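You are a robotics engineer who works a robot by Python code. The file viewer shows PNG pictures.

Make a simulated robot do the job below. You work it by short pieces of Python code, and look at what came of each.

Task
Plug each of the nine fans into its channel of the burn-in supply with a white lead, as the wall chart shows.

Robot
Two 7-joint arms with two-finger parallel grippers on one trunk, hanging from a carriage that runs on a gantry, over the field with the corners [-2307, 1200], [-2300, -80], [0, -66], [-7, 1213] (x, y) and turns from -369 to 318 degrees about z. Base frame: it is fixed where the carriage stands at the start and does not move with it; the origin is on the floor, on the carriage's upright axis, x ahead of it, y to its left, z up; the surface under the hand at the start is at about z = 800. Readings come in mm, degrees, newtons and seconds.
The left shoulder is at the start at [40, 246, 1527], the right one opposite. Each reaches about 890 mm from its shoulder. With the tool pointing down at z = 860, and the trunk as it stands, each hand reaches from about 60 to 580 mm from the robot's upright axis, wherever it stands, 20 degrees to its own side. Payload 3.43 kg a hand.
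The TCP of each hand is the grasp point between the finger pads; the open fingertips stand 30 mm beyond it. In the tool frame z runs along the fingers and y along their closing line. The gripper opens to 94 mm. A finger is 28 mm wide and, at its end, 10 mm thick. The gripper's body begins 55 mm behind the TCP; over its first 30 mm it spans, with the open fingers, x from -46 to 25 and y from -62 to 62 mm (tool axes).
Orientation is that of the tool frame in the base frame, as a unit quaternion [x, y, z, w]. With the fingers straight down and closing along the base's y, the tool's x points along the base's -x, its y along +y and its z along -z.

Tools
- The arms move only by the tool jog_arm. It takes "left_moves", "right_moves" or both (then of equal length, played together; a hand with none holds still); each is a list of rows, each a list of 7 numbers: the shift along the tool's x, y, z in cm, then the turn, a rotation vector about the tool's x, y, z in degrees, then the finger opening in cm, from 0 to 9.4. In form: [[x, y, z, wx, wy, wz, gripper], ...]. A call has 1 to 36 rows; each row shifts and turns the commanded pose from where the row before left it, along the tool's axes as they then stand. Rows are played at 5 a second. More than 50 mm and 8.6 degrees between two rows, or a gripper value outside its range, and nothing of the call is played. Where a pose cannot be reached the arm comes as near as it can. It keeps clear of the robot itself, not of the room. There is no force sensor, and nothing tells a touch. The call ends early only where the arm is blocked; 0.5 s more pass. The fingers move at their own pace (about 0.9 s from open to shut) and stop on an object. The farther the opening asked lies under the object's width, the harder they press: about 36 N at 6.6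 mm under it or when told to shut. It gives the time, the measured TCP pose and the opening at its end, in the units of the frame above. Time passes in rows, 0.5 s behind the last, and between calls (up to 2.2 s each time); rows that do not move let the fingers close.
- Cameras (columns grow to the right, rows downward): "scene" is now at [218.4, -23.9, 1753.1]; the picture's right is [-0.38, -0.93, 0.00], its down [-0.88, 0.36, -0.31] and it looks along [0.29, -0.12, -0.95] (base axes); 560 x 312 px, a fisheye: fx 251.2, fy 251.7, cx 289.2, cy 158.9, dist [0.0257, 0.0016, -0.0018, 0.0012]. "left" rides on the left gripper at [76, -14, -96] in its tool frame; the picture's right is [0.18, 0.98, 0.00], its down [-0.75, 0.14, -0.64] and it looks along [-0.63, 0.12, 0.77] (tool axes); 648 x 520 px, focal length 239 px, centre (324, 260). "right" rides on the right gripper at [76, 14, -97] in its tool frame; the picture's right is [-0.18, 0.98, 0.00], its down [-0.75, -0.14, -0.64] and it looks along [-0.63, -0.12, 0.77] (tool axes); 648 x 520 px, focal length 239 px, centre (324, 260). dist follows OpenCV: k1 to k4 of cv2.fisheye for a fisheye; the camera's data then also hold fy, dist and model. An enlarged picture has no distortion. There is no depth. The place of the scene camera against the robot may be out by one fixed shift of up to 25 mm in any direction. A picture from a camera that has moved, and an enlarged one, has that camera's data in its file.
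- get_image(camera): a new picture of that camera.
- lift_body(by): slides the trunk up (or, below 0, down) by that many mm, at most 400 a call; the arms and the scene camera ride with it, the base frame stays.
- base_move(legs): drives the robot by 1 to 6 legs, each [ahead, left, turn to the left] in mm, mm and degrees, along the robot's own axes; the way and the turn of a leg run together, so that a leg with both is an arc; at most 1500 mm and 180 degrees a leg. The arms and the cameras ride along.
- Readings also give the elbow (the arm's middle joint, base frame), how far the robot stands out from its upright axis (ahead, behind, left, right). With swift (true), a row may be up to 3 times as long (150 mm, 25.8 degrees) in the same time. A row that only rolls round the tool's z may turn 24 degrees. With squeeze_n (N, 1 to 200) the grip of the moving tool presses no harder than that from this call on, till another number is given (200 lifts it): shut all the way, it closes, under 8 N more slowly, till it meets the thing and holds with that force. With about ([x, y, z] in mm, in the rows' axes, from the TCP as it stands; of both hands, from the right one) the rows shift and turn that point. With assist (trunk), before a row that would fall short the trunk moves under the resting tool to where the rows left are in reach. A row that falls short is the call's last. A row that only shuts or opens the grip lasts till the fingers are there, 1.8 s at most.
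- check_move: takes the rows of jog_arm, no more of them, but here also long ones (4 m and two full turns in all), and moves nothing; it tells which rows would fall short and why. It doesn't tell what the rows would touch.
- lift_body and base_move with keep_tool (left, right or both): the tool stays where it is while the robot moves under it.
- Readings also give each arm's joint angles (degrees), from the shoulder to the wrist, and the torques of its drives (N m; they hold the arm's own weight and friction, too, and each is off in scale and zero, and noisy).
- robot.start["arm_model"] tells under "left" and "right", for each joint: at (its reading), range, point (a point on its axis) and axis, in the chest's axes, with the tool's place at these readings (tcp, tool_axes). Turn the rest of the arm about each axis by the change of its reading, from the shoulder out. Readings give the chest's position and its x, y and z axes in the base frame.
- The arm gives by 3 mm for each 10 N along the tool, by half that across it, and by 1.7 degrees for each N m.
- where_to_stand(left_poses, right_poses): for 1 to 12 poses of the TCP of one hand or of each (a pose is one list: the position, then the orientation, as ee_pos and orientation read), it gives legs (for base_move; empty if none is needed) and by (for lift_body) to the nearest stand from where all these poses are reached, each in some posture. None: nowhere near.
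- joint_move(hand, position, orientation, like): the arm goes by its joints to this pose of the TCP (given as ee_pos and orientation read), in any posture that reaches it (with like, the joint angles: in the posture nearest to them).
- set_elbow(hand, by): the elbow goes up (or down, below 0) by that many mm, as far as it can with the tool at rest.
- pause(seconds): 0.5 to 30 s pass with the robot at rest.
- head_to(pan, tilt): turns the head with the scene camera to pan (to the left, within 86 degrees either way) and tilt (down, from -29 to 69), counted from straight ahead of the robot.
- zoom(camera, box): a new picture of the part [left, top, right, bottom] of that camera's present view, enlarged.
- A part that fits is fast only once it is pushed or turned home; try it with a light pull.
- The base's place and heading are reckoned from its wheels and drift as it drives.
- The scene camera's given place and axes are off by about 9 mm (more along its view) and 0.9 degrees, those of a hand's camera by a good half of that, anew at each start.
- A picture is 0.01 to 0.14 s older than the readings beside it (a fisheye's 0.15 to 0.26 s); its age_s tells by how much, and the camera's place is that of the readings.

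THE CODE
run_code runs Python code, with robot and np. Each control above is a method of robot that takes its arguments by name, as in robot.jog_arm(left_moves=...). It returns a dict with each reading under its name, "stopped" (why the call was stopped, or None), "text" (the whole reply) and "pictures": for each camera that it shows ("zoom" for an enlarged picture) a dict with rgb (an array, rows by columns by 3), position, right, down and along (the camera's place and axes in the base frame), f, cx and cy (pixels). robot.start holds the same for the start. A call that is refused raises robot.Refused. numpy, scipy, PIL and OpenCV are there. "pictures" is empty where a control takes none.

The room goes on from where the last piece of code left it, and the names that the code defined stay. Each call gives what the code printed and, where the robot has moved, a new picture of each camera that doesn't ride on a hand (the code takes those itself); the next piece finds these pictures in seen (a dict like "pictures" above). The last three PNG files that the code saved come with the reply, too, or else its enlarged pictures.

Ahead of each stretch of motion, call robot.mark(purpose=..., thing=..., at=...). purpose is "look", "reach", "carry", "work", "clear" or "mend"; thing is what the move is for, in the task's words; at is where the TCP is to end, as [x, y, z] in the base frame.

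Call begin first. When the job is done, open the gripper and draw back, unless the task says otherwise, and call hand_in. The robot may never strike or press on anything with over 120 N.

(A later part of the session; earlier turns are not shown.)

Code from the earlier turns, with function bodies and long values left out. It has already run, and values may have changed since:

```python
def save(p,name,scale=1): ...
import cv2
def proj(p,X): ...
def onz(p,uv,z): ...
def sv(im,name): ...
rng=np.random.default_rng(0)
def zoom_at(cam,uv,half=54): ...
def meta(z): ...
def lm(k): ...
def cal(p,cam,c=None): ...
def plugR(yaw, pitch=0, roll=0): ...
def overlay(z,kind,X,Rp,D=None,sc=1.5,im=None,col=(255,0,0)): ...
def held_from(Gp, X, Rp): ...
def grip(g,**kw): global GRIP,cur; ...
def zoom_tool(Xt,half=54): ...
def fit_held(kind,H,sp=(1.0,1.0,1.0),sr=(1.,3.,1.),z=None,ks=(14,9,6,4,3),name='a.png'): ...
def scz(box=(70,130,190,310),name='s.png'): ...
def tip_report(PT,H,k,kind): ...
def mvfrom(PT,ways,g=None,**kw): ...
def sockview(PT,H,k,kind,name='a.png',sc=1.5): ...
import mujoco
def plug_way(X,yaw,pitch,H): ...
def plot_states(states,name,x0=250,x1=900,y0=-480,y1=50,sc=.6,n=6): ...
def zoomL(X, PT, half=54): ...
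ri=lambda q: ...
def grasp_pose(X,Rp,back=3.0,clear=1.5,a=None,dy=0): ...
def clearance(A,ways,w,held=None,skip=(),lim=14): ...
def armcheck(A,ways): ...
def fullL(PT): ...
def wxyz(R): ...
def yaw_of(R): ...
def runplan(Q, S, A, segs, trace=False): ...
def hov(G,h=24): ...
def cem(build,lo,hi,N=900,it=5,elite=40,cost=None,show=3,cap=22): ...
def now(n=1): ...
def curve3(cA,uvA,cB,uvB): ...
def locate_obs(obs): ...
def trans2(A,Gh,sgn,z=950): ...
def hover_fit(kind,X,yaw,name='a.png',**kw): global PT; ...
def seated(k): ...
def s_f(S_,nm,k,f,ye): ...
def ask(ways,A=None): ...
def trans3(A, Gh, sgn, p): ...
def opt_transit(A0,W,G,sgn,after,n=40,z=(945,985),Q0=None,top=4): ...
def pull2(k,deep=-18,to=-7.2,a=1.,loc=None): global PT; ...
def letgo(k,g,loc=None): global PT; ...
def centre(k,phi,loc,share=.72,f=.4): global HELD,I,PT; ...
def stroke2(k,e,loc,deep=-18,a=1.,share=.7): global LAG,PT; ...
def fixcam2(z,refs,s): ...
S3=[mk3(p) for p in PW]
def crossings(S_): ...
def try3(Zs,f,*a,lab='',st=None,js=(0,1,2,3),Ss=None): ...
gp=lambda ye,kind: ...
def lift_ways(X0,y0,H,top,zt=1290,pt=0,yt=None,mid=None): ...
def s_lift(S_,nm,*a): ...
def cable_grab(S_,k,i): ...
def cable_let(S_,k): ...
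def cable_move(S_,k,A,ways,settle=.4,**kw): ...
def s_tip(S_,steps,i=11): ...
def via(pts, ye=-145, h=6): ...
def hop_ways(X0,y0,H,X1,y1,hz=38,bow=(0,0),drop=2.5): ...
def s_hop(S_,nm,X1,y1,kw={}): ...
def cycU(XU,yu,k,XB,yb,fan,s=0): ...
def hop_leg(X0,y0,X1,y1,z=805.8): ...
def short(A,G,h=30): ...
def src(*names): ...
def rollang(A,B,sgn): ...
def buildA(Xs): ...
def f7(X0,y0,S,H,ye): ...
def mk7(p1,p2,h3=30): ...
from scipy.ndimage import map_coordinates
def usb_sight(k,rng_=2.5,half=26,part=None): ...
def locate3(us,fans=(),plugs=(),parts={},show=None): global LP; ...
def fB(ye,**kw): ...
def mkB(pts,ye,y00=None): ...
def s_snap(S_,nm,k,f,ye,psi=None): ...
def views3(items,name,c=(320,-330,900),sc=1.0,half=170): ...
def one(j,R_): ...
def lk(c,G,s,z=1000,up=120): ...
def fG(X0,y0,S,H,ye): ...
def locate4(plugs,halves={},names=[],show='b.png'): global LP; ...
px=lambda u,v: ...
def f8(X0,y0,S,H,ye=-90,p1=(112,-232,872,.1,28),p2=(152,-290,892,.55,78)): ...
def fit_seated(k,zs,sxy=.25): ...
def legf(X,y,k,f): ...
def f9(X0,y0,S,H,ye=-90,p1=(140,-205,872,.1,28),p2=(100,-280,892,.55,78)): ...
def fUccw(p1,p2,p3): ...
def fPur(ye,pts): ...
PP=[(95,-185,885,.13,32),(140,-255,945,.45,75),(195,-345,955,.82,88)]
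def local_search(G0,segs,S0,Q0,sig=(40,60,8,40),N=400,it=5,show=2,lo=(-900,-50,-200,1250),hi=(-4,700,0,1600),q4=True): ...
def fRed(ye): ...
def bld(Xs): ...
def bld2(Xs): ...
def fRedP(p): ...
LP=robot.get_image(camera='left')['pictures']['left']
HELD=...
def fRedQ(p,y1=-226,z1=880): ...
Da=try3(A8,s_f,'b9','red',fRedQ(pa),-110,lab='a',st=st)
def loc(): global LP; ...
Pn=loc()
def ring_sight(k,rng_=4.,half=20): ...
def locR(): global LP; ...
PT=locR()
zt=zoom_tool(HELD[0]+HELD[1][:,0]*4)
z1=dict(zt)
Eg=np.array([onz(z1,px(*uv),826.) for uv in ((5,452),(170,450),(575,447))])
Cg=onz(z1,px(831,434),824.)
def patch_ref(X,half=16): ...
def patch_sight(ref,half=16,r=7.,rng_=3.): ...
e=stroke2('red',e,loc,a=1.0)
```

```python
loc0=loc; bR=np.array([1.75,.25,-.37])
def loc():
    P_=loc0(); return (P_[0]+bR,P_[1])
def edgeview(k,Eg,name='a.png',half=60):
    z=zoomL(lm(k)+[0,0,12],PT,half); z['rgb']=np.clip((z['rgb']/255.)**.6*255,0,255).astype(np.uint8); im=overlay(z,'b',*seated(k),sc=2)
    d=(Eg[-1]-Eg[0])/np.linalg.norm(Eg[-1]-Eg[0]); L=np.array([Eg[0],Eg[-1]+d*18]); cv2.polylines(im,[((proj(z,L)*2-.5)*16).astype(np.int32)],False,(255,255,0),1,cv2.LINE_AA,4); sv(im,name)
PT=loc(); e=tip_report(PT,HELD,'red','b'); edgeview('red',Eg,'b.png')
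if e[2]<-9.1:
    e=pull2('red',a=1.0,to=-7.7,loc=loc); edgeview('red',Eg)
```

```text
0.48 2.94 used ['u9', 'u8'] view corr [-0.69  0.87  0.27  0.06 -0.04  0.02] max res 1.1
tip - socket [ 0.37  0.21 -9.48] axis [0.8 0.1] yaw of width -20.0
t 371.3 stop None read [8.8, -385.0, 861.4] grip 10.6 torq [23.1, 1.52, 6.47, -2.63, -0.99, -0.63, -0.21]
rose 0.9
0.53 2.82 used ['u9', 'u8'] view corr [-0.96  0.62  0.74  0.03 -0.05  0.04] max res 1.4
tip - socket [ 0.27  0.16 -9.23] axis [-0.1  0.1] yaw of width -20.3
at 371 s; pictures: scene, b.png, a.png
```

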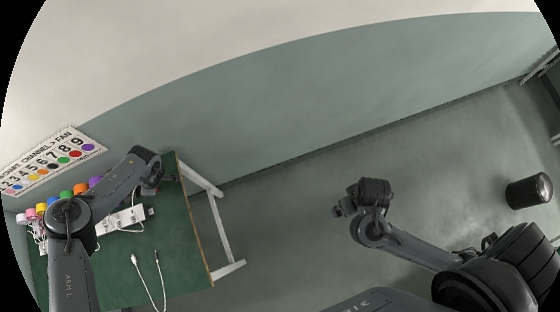

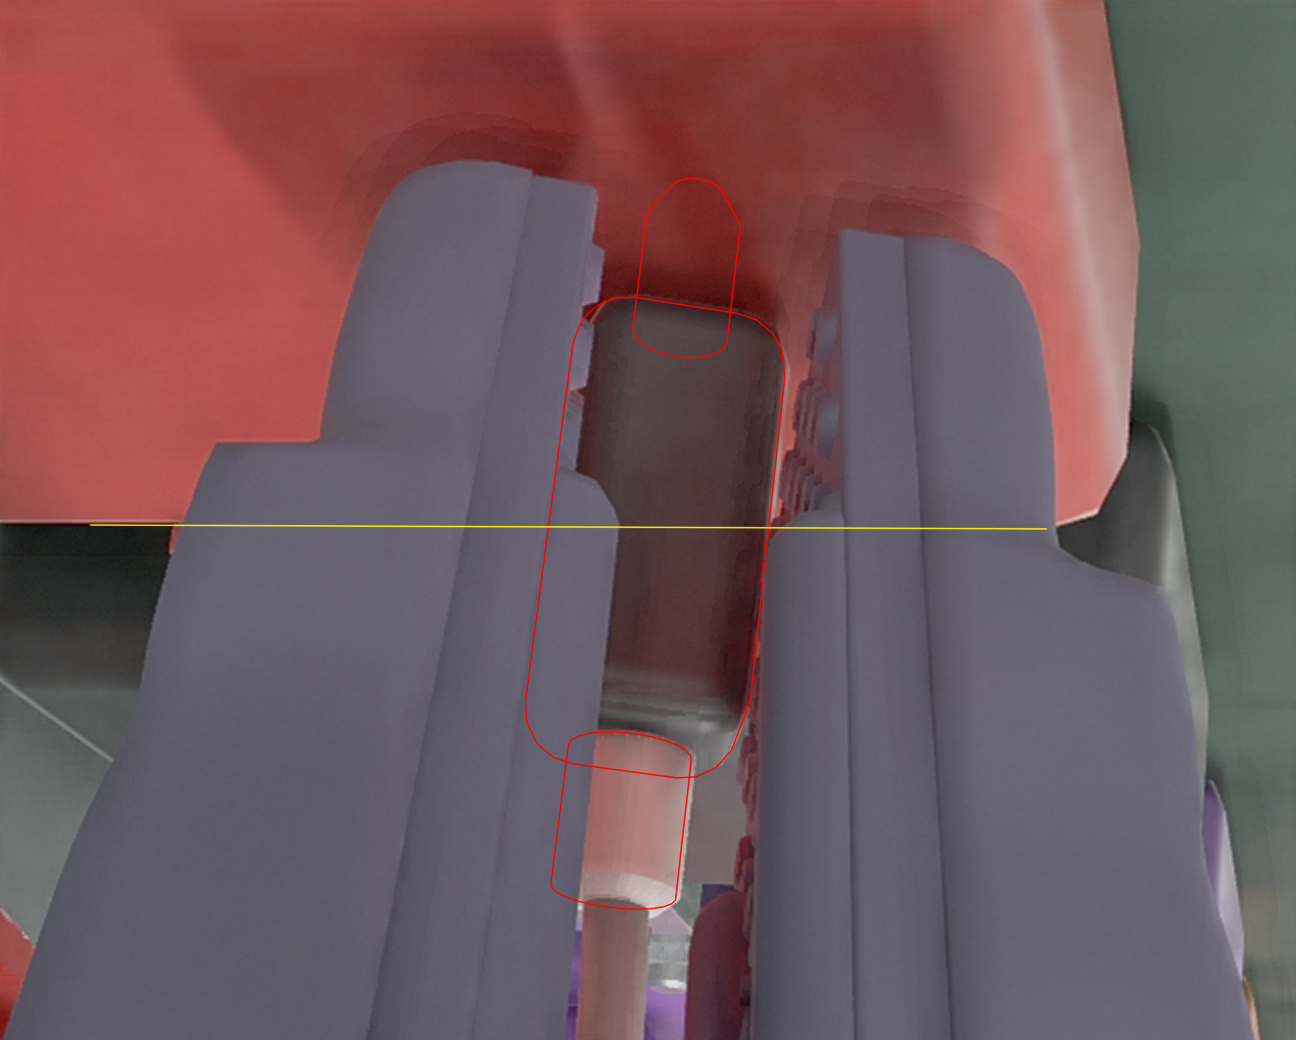

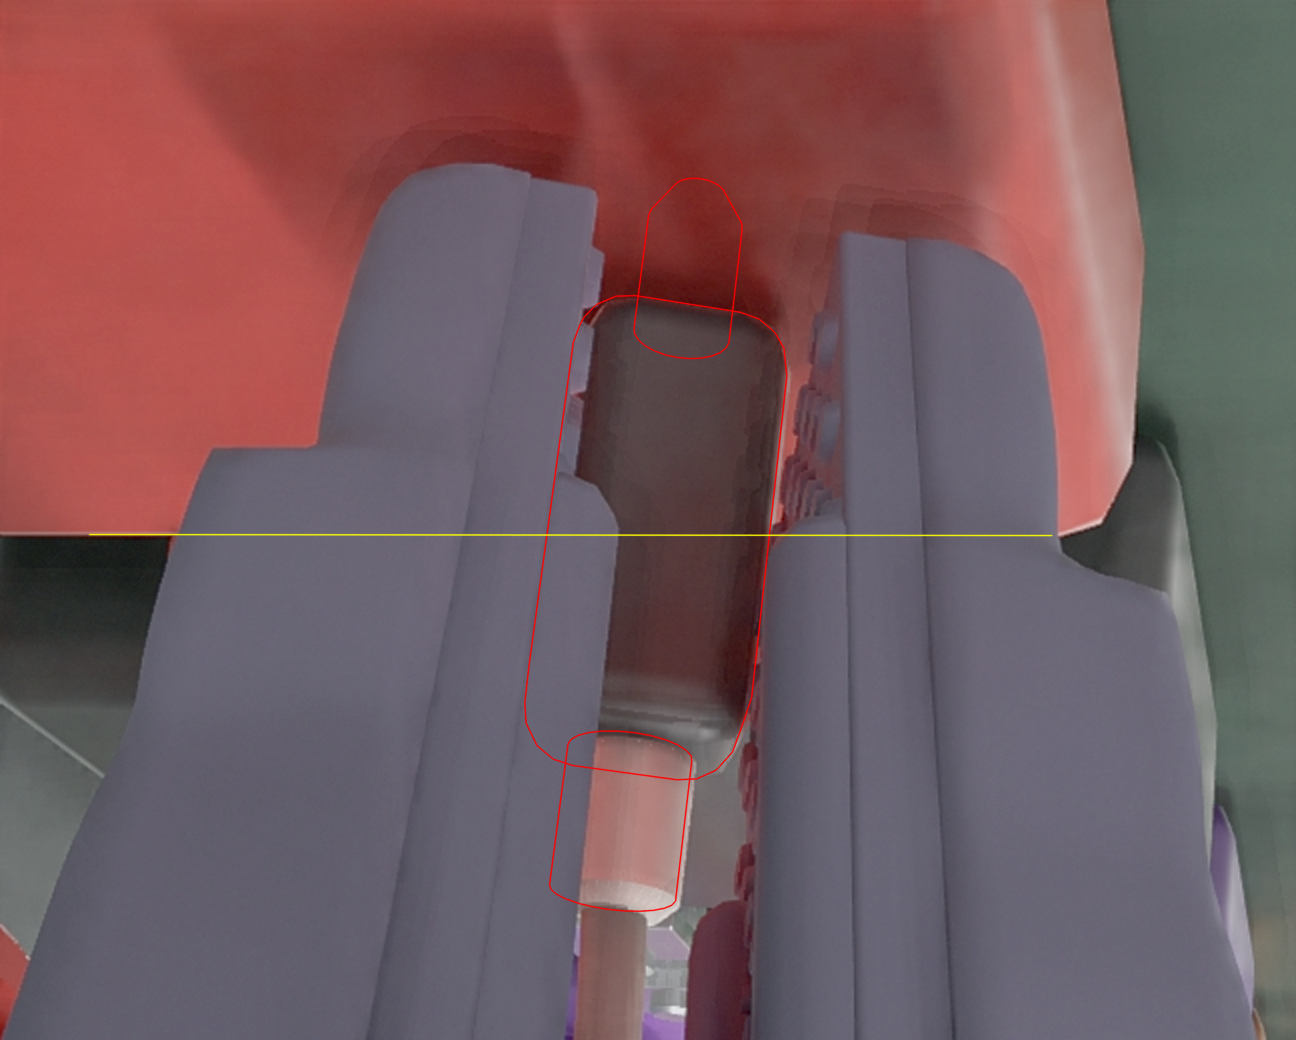

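```python
letgo('red',2.0,loc=loc); edgeview('red',Eg,'b.png')
W0=(PT[0]-PT[1][:,2]*30+[0,0,10],PT[1]); W=(PT[0]-PT[1][:,2]*52+[0,0,62],PT[1])
print(clearance(PT,[W0,W],20),ri(W[0]),armcheck(PT,[W0,W]))
GE,cE=legf((167,-159),-4,'u9',f9)
p=opt_transit(PT,W,GE,-1,[cE],n=60,z=(975,1000),top=3)
```

```text
t 372.2 grip 19.8 None
sprang 1.5
0.57 2.8 used ['u9', 'u8'] view corr [-1.18  0.47  0.36  0.06 -0.03  0.03] max res 1.2
{('finger', 'fan'): (11.5, 0.0), ('finger', 'red'): (0.0, 0.0)} [-14, -376, 968] margin 15 step 5 end [82, 28, -125, 77, -69, -27, -146]
[  0.97   1.15  -0.88  -3.74 980.15 978.23] [-1, -2] [[27, 58, -137, 58, 68, -14, -78], [78, 23, -148, 64, -51, -8, -128]]
[  0.04   1.18  25.31  -6.77 982.72 950.03] [7, -2] [[25, 59, -131, 59, 67, -11, -80], [77, 24, -148, 63, -52, -8, -129]]
[  0.46   1.06  10.69   0.69 993.34 965.47] [2, -2] [[27, 58, -136, 58, 68, -14, -78], [78, 23, -148, 64, -51, -8, -128]]
at 372 s; pictures: scene, a.png, l0.png, b.png
```

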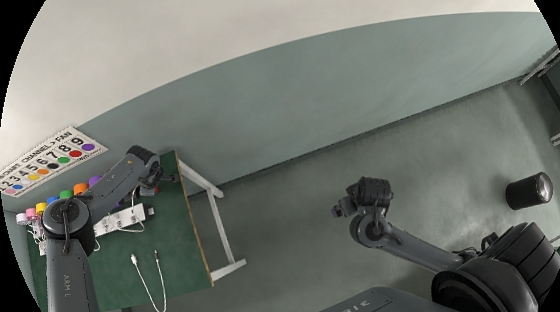

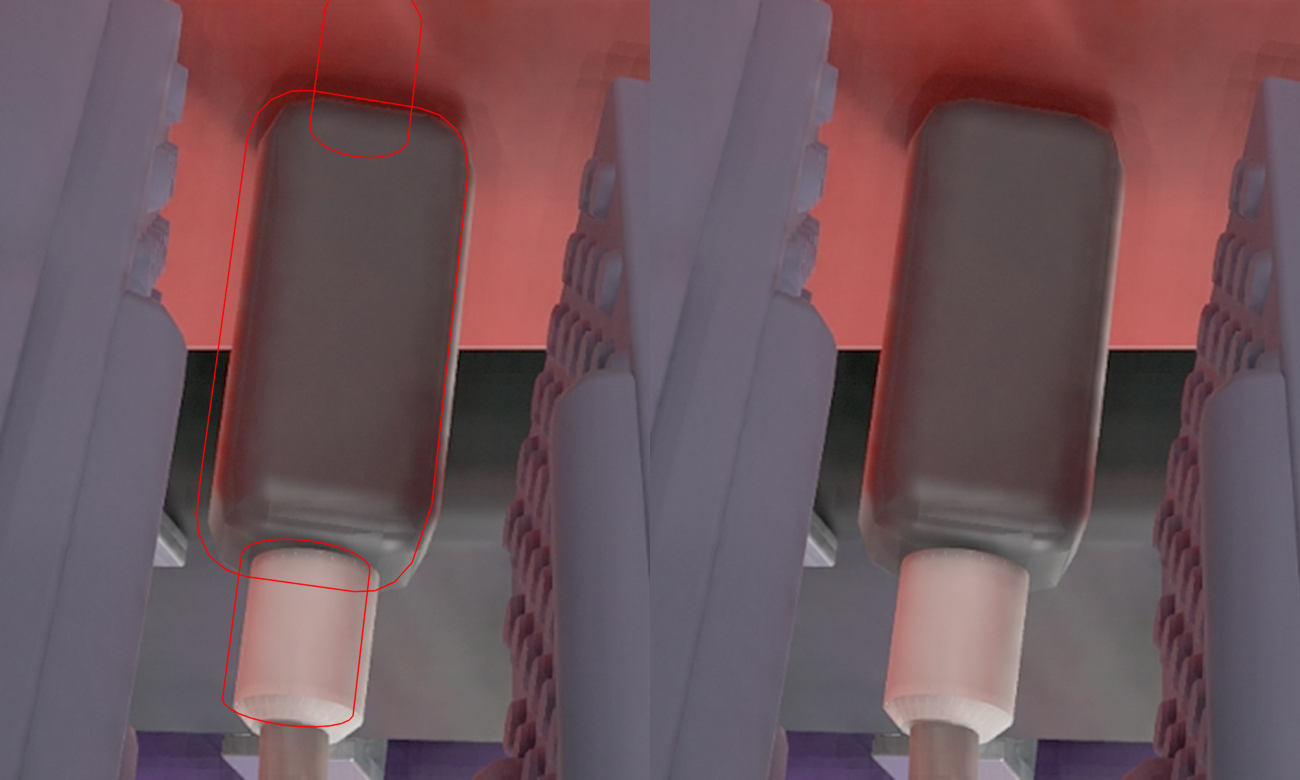

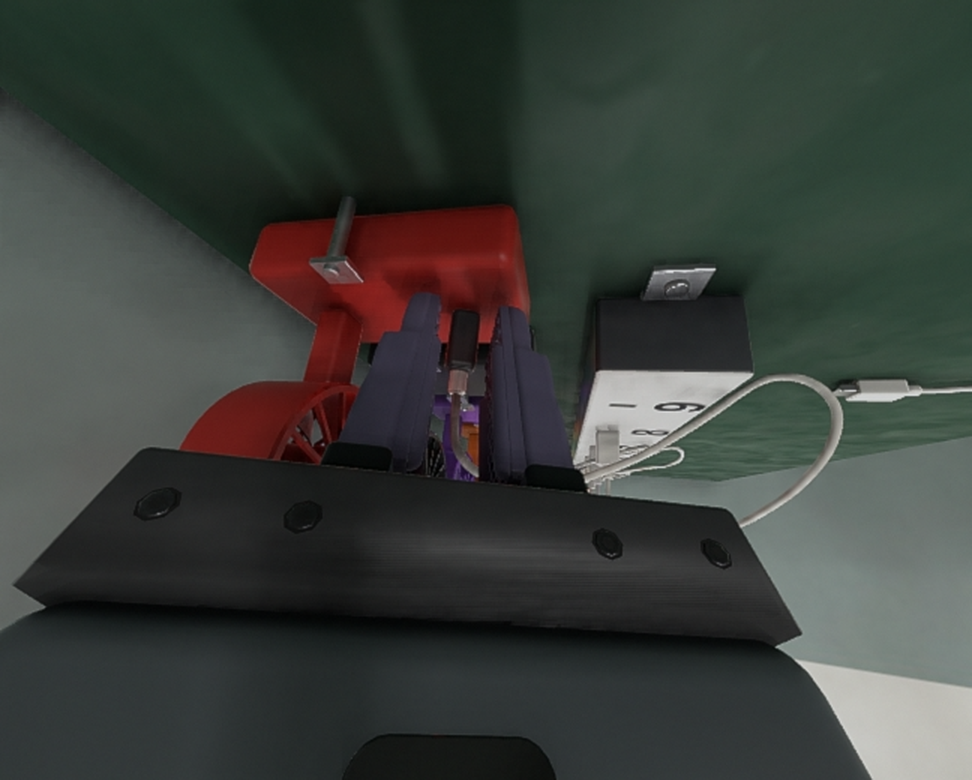

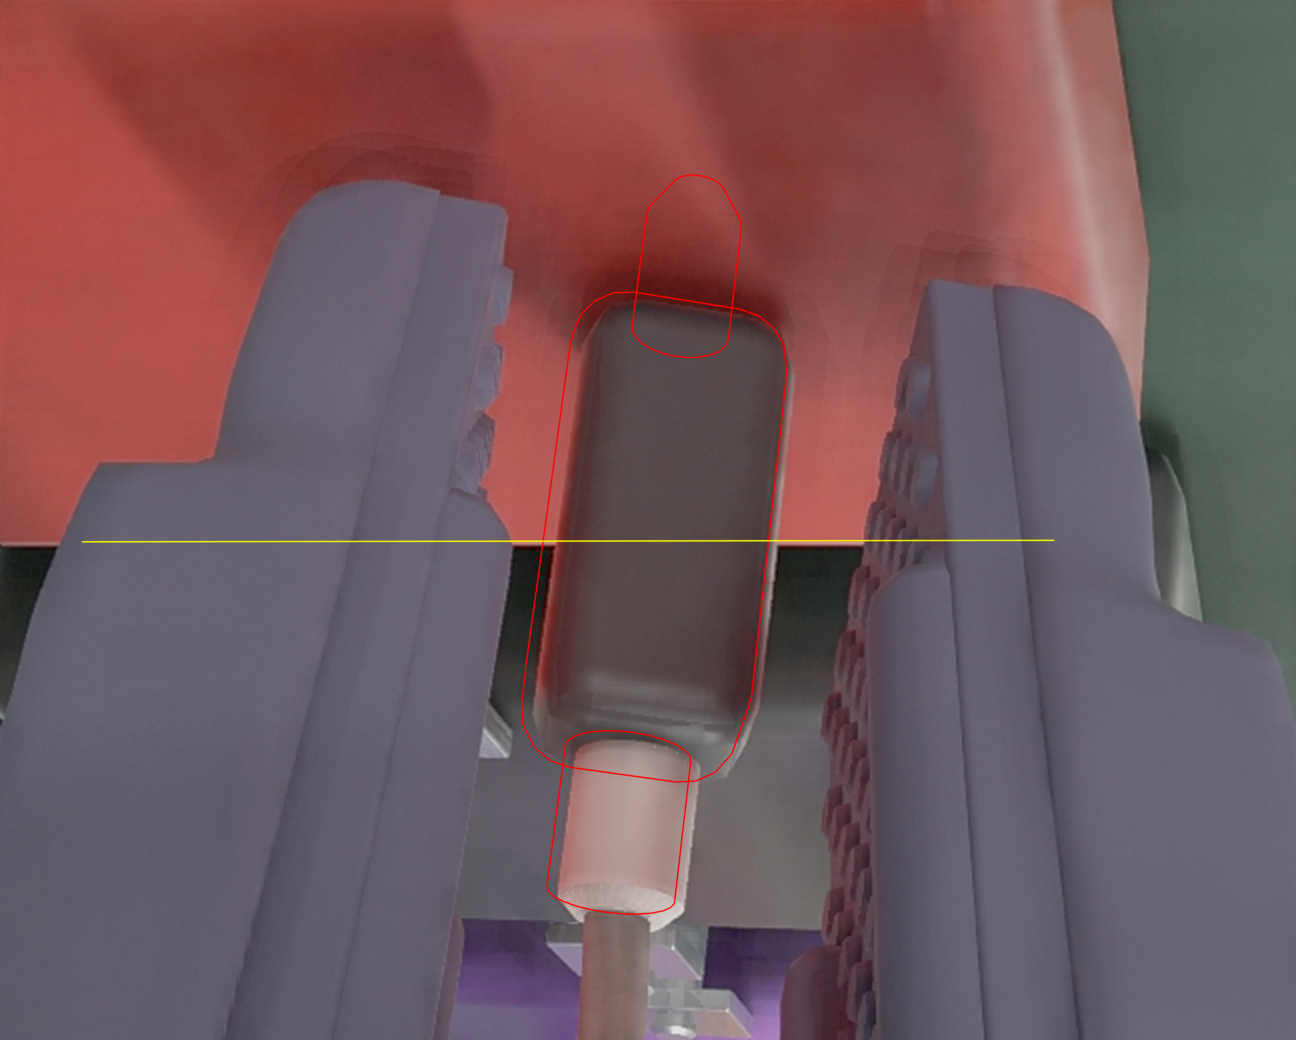

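```python
GF,cF=legf((62,-153),-100,'purple',fPur(-137,PP)); _,cF2=legf((62,-153),-100,'purple',fPur(220,PP))
LF=lk(cE,GF,0,z=970,up=85); print(rollang(cE[-1],GF,0))
print('E+F ccw'); S_,Q_,m_=local_search(GE,[('p',cE),('p',LF),('p',cF2)],(-110,237,-112,1500),[14,44,-123,69,77,-43,-93],N=300)
print('E+F cw'); S_,Q_,m_=local_search(GE,[('p',cE),('p',LF),('p',cF)],(-110,237,-120,1500),[14,44,-123,69,77,-43,-93],N=300)
a1,b1=trans2(W,hov(GE),-1,z=985)
def bld(Xs):
    Q,S=now(len(Xs))
    m,Q,tr=runplan(Q,S,PT,[('p',[W0,W]+a1),('e',Xs[:,0]),('p',b1+[GE]),('p',cE)],True)
    return np.minimum(m,Q[:,3]-26),Q,tr
x_,q_=cem(bld,[-150],[100],N=60,it=2,show=3); print([ri(q) for q in q_])
print(ask([W0,W]+a1+b1+[GE]+cE)[:300])
```

```text
(np.float64(13.801198452487826), np.float64(89.60239815120298))
E+F ccw
   [11, 11, 14] [-207, 194, -98, 1485] [16, 48, -121, 68, 69, -28, -94] [[65, 14, -134, 48, -63, -8, -123], [35, 46, -113, 46, 4, 62, -153], [33, 46, -72, 62, -21, -42, 126]]
   [10, 10, 15] [-161, 233, -107, 1503] [14, 44, -120, 64, 70, -36, -90] [[60, 13, -135, 36, -62, -1, -123], [28, 44, -107, 41, 14, 61, -144], [31, 45, -71, 57, -21, -41, 132]]
E+F cw
   [5, 9, 5] [-103, 249, -112, 1494] [15, 42, -122, 68, 75, -45, -94] [[61, 13, -132, 35, -66, 0, -120], [28, 48, -108, 51, 19, 51, -139], [65, 36, -139, 59, -33, -24, -165]]
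   [4, 8, 6] [-99, 231, -108, 1495] [17, 40, -124, 69, 75, -44, -96] [[60, 7, -135, 33, -66, 1, -120], [32, 46, -110, 53, 14, 50, -143], [65, 31, -140, 59, -34, -25, -164]]
[-8] [10, 99, 20, 12] end [73, 29, -134, 61, -58, -17, -138]
[-8] [10, 99, 19, 11] end [73, 29, -135, 61, -58, -16, -137]
[-11] [10, 99, 23, 9] end [68, 33, -122, 60, -61, -24, -144]
[[76, 83, -136, 113, 13, -39, -143], [56, 84, -114, 113, 12, -39, -145], [20, 61, -121, 60, 64, -7, -83], [73, 29, -134, 61, -58, -17, -138]]
every row is in reach
at 372 s; pictures: scene
```

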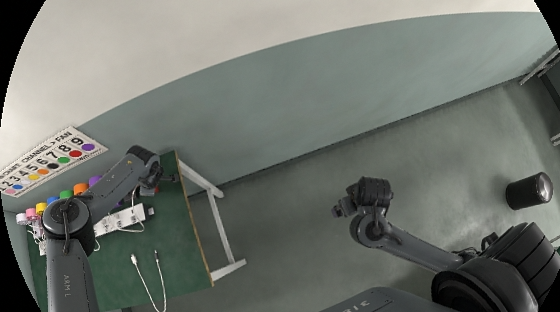

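```python
mvfrom(PT,[W0,W],dmax=26)
PT=locate3(['u9'],[],plugs=['red'],show='b.png'); save(LP,'l0.png',1.5)
zA=zoomL(np.array([90,-320,870.]),PT,150); save(zA,'a.png',1.5)
```

```text
t 373.7 stop None read [-16.6, -374.4, 969.0] grip 19.8 q [82, 28, -125, 77, -69, -27, -146] chest 1439.5
u9 0.72 [-0.87 -1.47]; red score 3.89; used ['u9', 'red'] view corr [ 1.27  0.32  0.16  0.02 -0.04 -0.03] max res 0.2
at 374 s; pictures: scene, b.png, l0.png, a.png
```

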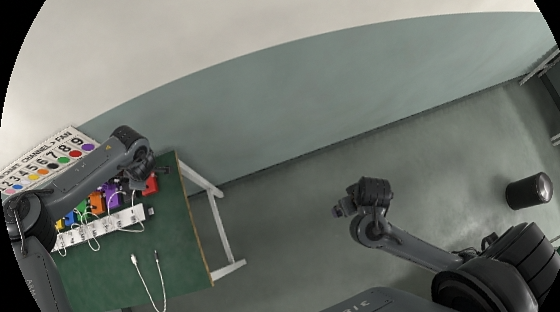

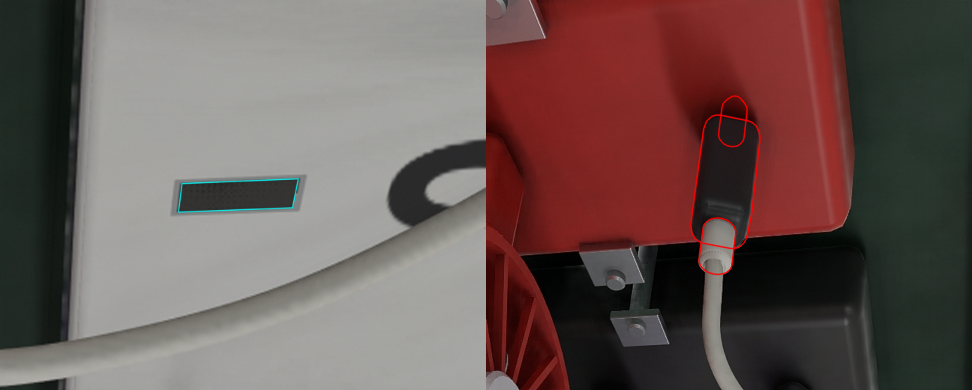

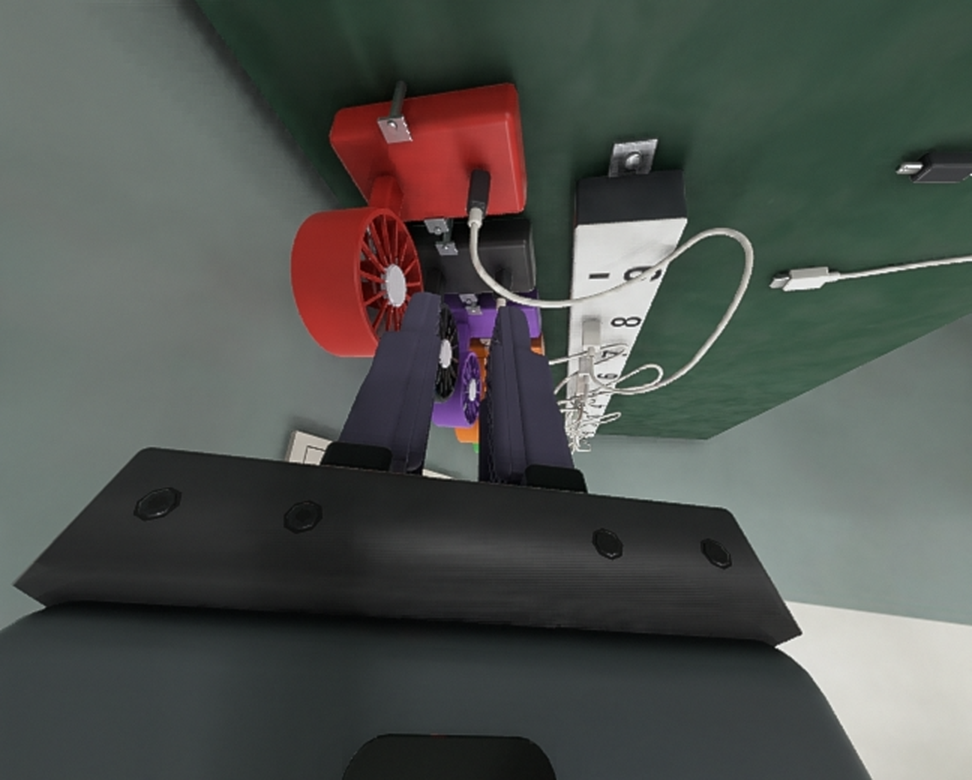

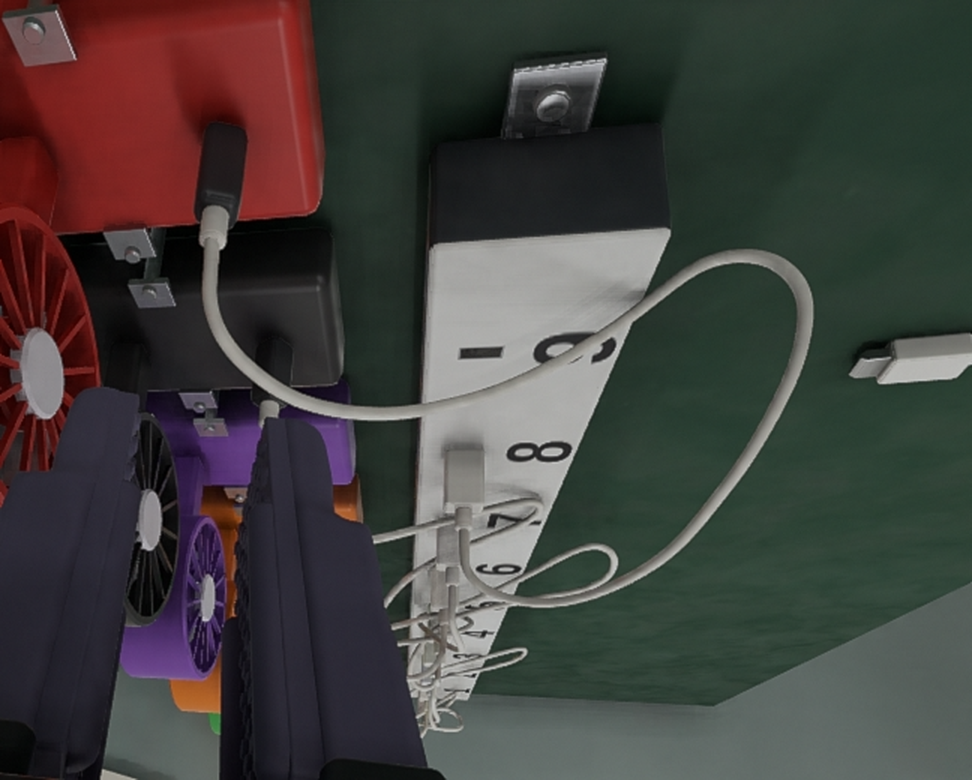

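```python
ws=trans3(PT,hov(GE),-1,(.1,1.1,20,0,984,955)); cl=clearance(PT,ws,26); print([ri(w[0]) for w in ws],cl,armcheck(PT,ws),ask(ws+[GE]+cE)[:200])
robot.mark(purpose='reach',thing='flat plug of the white lead for channel 9',at=GE[0].round(1).tolist())
if not cl and mvfrom(PT,ws,g=2.8):
    rU=hover_fit('u',[167,-159,805.6],-4); zS=scz((95,180,160,245))
```

```text
[[69, -287, 984], [130, -199, 955], [159, -141, 892], [170, -123, 854]] {} margin 5 step 7 end [31, 63, -135, 67, 67, -11, -83] every row is in reach
t 378.7 stop None read [169.0, -121.8, 853.4] grip 27.8 q [24, 65, -123, 68, 63, -7, -87] chest 1439.5
seen ['u9'] view corr [-1.28  0.37  0.68  0.03  0.05  0.03] max res 0.1
u plug [ 177.26 -164.23  805.      6.21    0.5    -0.03] table 799.48 med 0.02 n 109
at 379 s; pictures: scene, a.png, l0.png, s.png
```

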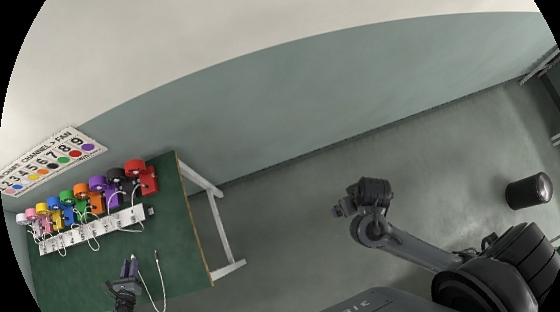

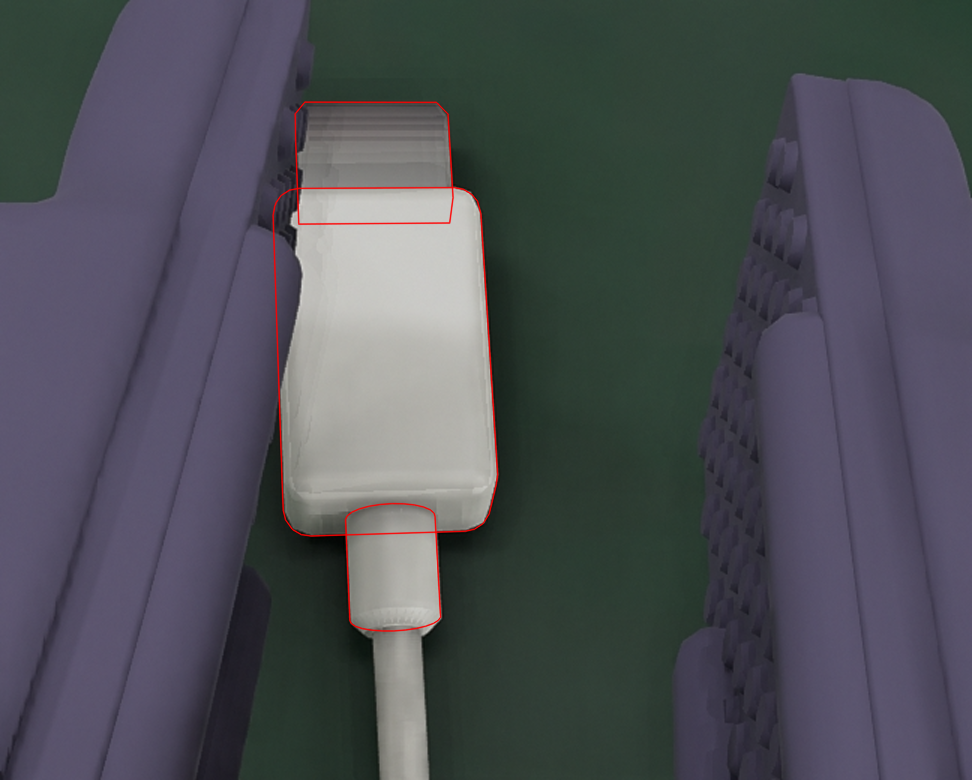

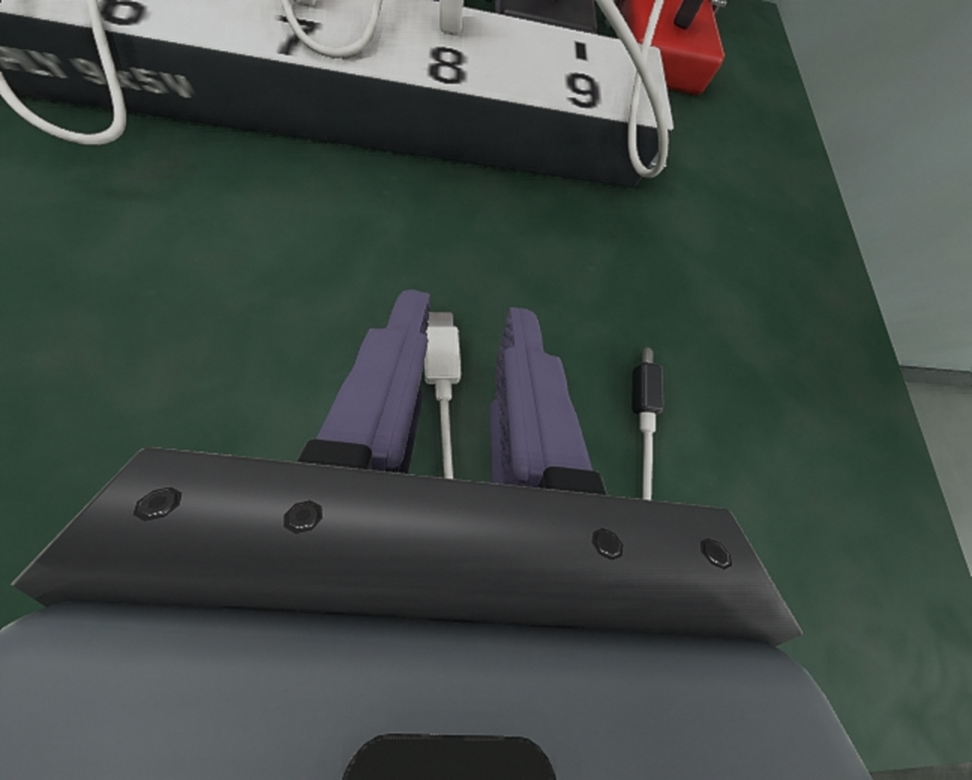

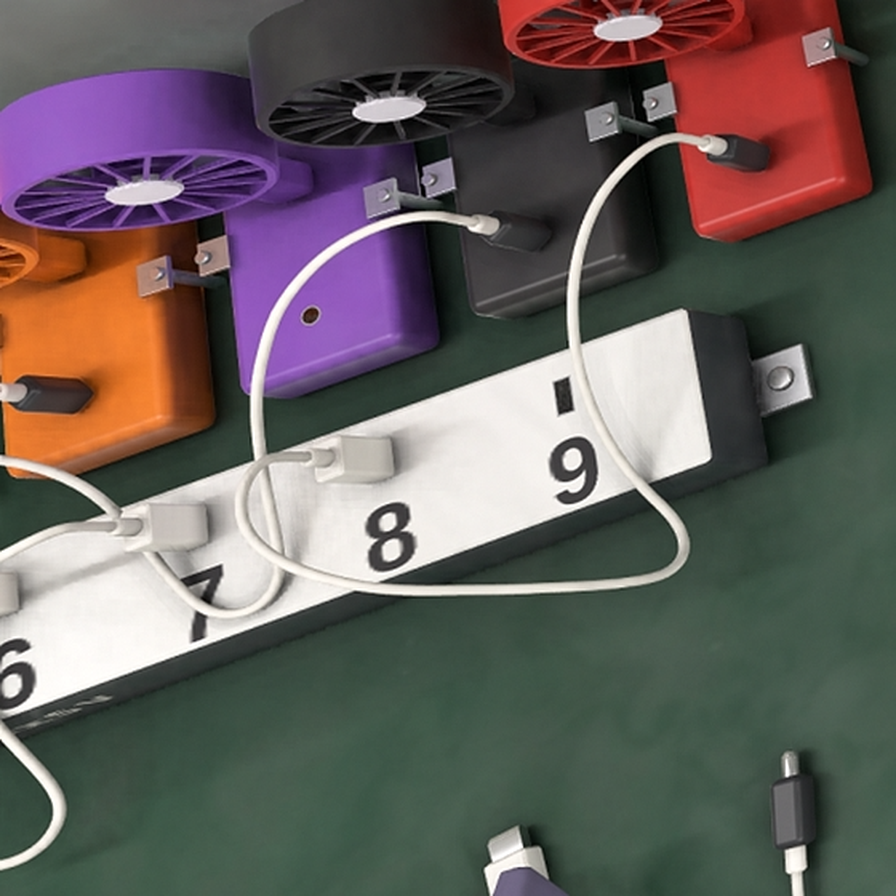

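```python
fx=fixcam2(zS,[((564,396),lm('u9')),((310,316),lm('purple')),((320,457),lm('u8')+[0,0,31]),((714,145),lm('red')+[0,0,30]),((125,524),lm('u7')+[0,0,31])],1.6); zSf=fx(zS)
uvA=np.array([(212,240),(208,290),(225,345),(265,385),(320,407),(380,414),(440,407),(500,388),(570,355),(630,318),(680,280),(730,257),(775,262),(802,295),(802,345),(778,420),(740,485),(690,540),(630,582),(570,600),(515,600),(478,580),(465,540)])/1.5
uvB=np.array([(705,143),(670,139),(630,162),(595,205),(578,260),(574,330),(582,380),(605,440),(640,485),(675,520),(684,552),(662,575),(600,586),(500,590),(400,590),(320,578),(265,550),(243,505),(252,470),(285,457),(315,457)])/1.6
C9=np.vstack([curve3(zA,uvA[:12],zSf,uvB[:11]),curve3(zA,uvA[12:],zSf,uvB[10:])]); print(np.round(C9,1)); print(lm('u9'))
```

```text
fix [-2.7 14.5  6.1  0.2  0.5 -0.2] [ 1.  -1.   0.4 -0.8 -0.9 -1.  -0.3  1.3 -0.2  1.5]
[[  35.8 -394.3  857.5    1.1]
 [  60.8 -401.7  852.     0.1]
 [  27.3 -385.3  896.     0.2]
 [  49.1 -379.6  892.5    0.3]
 [  63.3 -366.9  890.5    0.6]
 [  71.6 -351.   888.     0.8]
 [  80.1 -334.5  881.     0.7]
 [  87.4 -317.   870.5    0.5]
 [  90.9 -296.5  857.5    0.3]
 [  90.  -279.6  846.     0.5]
 [  87.3 -266.1  835.5    0.4]
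 [  84.7 -253.3  830.5    0. ]
 [  80.1 -244.2  837.     0.6]
 [  82.  -237.8  847.     0.1]
 [  88.6 -236.2  858.5    0.7]
 [ 101.6 -238.6  874.5    0.8]
 [ 117.3 -243.8  887.5    1.7]
 [ 138.3 -251.5  897.     1.6]
 [ 161.  -264.2  904.     0.5]
 [ 178.6 -280.8  905.5    1.6]
 [ 186.5 -299.6  903.5    1.1]
 [ 179.2 -314.4  898.     0.2]
 [ 184.2 -319.   879.     0.4]]
[ 113.09 -319.79  840.  ]
at 379 s; pictures: none, as the robot has not moved
```

```python
m=S3[0].m
ids=[i for i in range(m.ngeom) if m.geom_bodyid[i]==0 and m.geom_pos[i][0]>.45]
print([(i,int(m.geom_type[i]),ri(m.geom_pos[i]*1000)) for i in ids])
LEG=np.array([(63,-367,890),(87,-317,870),(88,-270,838),(81,-242,838),(101,-239,872),(138,-251,894),(178,-281,903),(184,-316,895),(183,-319,845)],float)
def put_caps(S_,pts,ids):
    m=S_.m
    for i,(a,b) in zip(ids,zip(pts[:-1],pts[1:])):
        d=(b-a)/1000; L=np.linalg.norm(d); z=d/L; x=np.cross(z,[0,0,1.] if abs(z[2])<.9 else [1.,0,0]); x/=np.linalg.norm(x)
        m.geom_type[i]=3; m.geom_pos[i]=(a+b)/2000; m.geom_quat[i]=wxyz(np.c_[x,np.cross(z,x),z]); m.geom_size[i]=[.002,L/2,0]; m.geom_rbound[i]=L/2+.003; m.geom_aabb[i]=[0,0,0,.002,.002,L/2+.002]; m.geom_sameframe[i]=0; m.geom_friction[i][0]=.4
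    m.opt.disableflags|=int(mujoco.mjtDisableBit.mjDSBL_MIDPHASE)
print(len(ids))
```

```text
[(2, 6, [885, -100, 1000]), (5, 6, [752, -418, 813]), (6, 5, [752, -452, 897]), (7, 6, [752, -455, 845]), (8, 6, [662, -418, 813]), (9, 5, [662, -452, 897]), (10, 6, [662, -455, 845]), (11, 6, [572, -418, 813]), (12, 5, [572, -452, 897]), (13, 6, [572, -455, 845]), (14, 6, [482, -418, 813]), (15, 5, [482, -452, 897]), (16, 6, [482, -455, 845]), (32, 3, [672, -317, 861]), (33, 3, [662, -390, 847]), (34, 3, [602, -317, 861]), (35, 3, [482, -391, 847]), (36, 3, [532, -317, 861]), (37, 3, [752, -389, 847]), (38, 3, [462, -318, 861]), (39, 3, [572, -390, 847])]
21
at 379 s; pictures: none, as the robot has not moved
```

```python
for S_ in S3: put_caps(S_,LEG,list(range(32,40)))
def mkE(pts):
    def f(X0,y0,S,H,ye=-90):
        X0=np.asarray(X0,float); E=np.r_[S[:2],S[2]+8.92]; Y=lambda t:y0+(ye-y0)*t
        return [plug_way(X0+[0,0,26],Y(.01),4,H)]+[plug_way(p[:3],Y(p[3]),p[4],H) for p in pts]+[plug_way(E+[9,0,30],Y(1),90,H),plug_way(E+[7,0,6],ye,90,H)]
    return f
VE={'high':[(160,-190,890,.1,30),(135,-250,940,.5,78),(122,-312,922,.92,90)],
    'early':[(165,-185,890,.4,20),(140,-250,935,.95,55),(122,-312,920,1,85)],
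    'late':[(160,-190,890,0,40),(132,-255,938,.05,88),(122,-314,915,.4,90)],
    'left':[(110,-190,870,.05,20),(45,-255,890,.2,50),(85,-325,925,.7,85)],
    'flat':[(160,-195,885,0,5),(135,-275,925,.1,20),(122,-325,920,.6,70)]}
st={}; EE={}
for k_,pts in VE.items(): EE[k_]=try3(Da,s_f,'u7','u9',mkE(pts),-90,lab=k_,st=st,js=(0,2,3))
plot_states({k:list(v.values()) if isinstance(v,dict) else v for k,v in st.items()},'a.png',x0=-50,x1=330,y0=-420,y1=-60,sc=.8,n=6)
```

```text
high 0 99 ['b7 [65, -156, 806] y-106 p0 r0'] []
high 2 99 ['b7 [66, -155, 806] y-106 p0 r0'] []
high 3 99 ['b7 [62, -158, 806] y-109 p0 r0'] []
early 0 99 ['b7 [57, -146, 806] y-106 p0 r0'] []
early 2 99 ['b7 [58, -145, 806] y-105 p0 r0'] []
early 3 99 ['b7 [56, -149, 806] y-108 p0 r0'] []
late 0 99 ['b7 [65, -157, 806] y-102 p0 r0'] []
late 2 99 ['b7 [66, -156, 806] y-103 p0 r0'] []
late 3 99 ['b7 [63, -159, 806] y-106 p0 r0'] []
left 0 99 ['b7 [66, -154, 806] y-116 p0 r0'] []
left 2 99 ['b7 [67, -154, 806] y-116 p0 r0'] []
left 3 99 ['b7 [64, -157, 806] y-119 p0 r0'] []
flat 0 99 ['b7 [57, -147, 806] y-102 p0 r0'] []
flat 2 99 ['b7 [61, -149, 806] y-101 p0 r0'] []
flat 3 99 ['b7 [55, -149, 806] y-105 p0 r0'] []
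at 379 s; pictures: a.png
```

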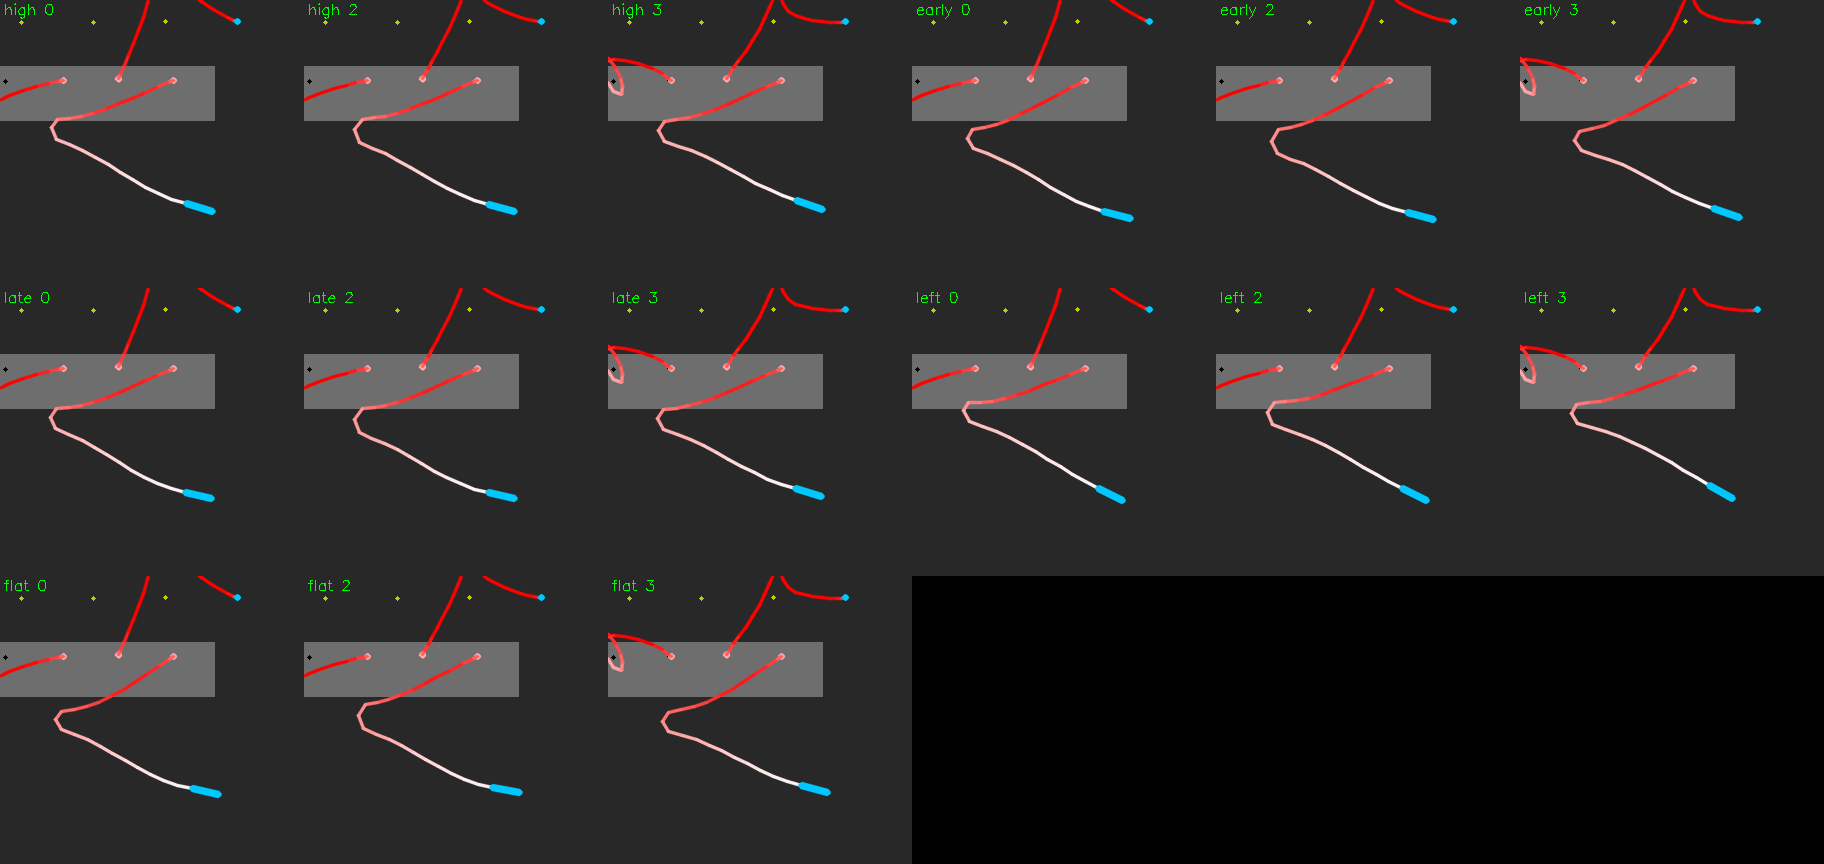

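```python
PP2=[(85,-180,885,.13,32),(140,-255,950,.45,75),(195,-345,955,.82,88)]
for ps in (-105,-118):
    GF,cF=legf((62,-153),ps,'purple',fPur(-135,PP2)); _,cF2=legf((62,-153),ps,'purple',fPur(220,PP2))
    print(ps,clearance(hov(GF),[GF],22,lim=25))
    print(' cw'); local_search(GF,[('p',cF)],(-11,174,-140,1509),[4,48,-113,59,60,23,-122],N=250,it=5)
    print(' ccw'); local_search(GF,[('p',cF2)],(-4,168,-119,1552),[17,39,-107,50,30,38,-136],N=250,it=4)
```

```text
-105 {('finger', 'bench'): (1.5, 0.67), ('body', 'bench'): (21.2, 0.67)}
 cw
   [18] [-23, 185, -139, 1510] [4, 50, -108, 57, 54, 31, -126] [[44, 61, -119, 82, -35, -43, -149]]
   [18] [-4, 216, -144, 1502] [3, 51, -109, 56, 59, 29, -120] [[44, 64, -118, 81, -35, -39, -148]]
 ccw
   [28] [-4, 130, -118, 1538] [21, 42, -114, 59, 28, 35, -141] [[12, 44, -63, 77, -11, -63, 139]]
   [28] [-9, 145, -119, 1544] [20, 41, -111, 55, 27, 38, -141] [[13, 44, -62, 73, -12, -61, 139]]
-118 {('finger', 'bench'): (1.5, 0.67), ('body', 'strip'): (17.7, 0.67), ('body', 'bench'): (21.2, 0.67)}
 cw
   [19] [-4, 224, -142, 1479] [13, 58, -110, 64, 42, 40, -133] [[47, 66, -116, 84, -38, -40, -151]]
   [19] [-4, 219, -142, 1483] [10, 58, -106, 64, 39, 41, -136] [[43, 67, -111, 84, -38, -42, -152]]
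 ccw
   [23] [-4, 82, -132, 1571] [8, 37, -110, 46, 36, 40, -141] [[-7, 47, -55, 79, 2, -62, 142]]
   [22] [-4, 67, -132, 1546] [10, 42, -111, 59, 34, 34, -147] [[-10, 50, -55, 87, 3, -66, 143]]
at 379 s; pictures: none, as the robot has not moved
```

```python
Rp=plugR(rU[2][3]); G=grasp_pose(rU[0],Rp,a=57)
if mvfrom(PT,[hov(G,15),G],dmax=10,ease=False):
    grip(0.); PT=G; HELD=fit_held('u',held_from(G,rU[0],Rp),sp=(1,1,.7),sr=(1.,3.,1.))
    PT=locate3(['u9'],[]); X0=PT[0]+PT[1]@HELD[0]; y0=yaw_of(PT[1]@HELD[1]); print(X0,y0)
    out=[]; Q,S=now()
    for i in range(200):
        pts=[(rng.uniform(150,175),-188,892,rng.uniform(0,.35),rng.uniform(15,45)),(rng.uniform(122,145),-252,942,rng.uniform(.05,.9),rng.uniform(50,88)),(122,-312,922,0,90)]
        pts[2]=(122,-312,922,rng.uniform(max(pts[1][3],.7),1),90)
        c_=mkE(pts)(X0,y0,lm('u9'),HELD); m,Qe=runplan(Q,S,PT,[('p',c_+[(c_[-1][0]-[7,0,15],c_[-1][1])])]); out.append((m[0],pts,Qe[0]))
    out.sort(key=lambda o:-o[0])
    for m,p,Qe in out[:4]: print(round(m),np.round(p,2).tolist(),ri(Qe))
```

```text
t 379.8 stop None read [172.0, -126.6, 831.4] grip 27.8 q [20, 61, -119, 66, 62, -16, -83] chest 1439.5
t 380.5 grip 14.9 None
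held shift(d,w,u) [ 0.28  0.16 -0.08] turn [-0.11  1.29  0.07] sd [0.11 0.03 0.19 0.59 0.26 0.26] med 0.02 n 89 X [-1.23 -0.12 43.77] tilt 58.3
u9 0.94 [-0.58 -1.25]; used ['u9'] view corr [-0.31  0.16  0.33  0.01  0.01  0.01] max res 0.0
[ 177.4  -164.47  804.99] 6.13396947466975
11 [[150.14, -188.0, 892.0, 0.26, 34.92], [123.95, -252.0, 942.0, 0.54, 55.24], [122.0, -312.0, 922.0, 0.99, 90.0]] [67, 35, -117, 60, -62, -26, -148]
11 [[173.08, -188.0, 892.0, 0.3, 40.32], [125.04, -252.0, 942.0, 0.64, 64.45], [122.0, -312.0, 922.0, 1.0, 90.0]] [67, 35, -117, 60, -62, -26, -147]
11 [[170.81, -188.0, 892.0, 0.27, 17.17], [143.33, -252.0, 942.0, 0.59, 50.42], [122.0, -312.0, 922.0, 0.98, 90.0]] [67, 35, -117, 60, -62, -26, -148]
11 [[150.65, -188.0, 892.0, 0.27, 41.37], [131.4, -252.0, 942.0, 0.17, 57.29], [122.0, -312.0, 922.0, 0.99, 90.0]] [68, 34, -121, 61, -61, -24, -145]
at 381 s; pictures: scene, a.png
```

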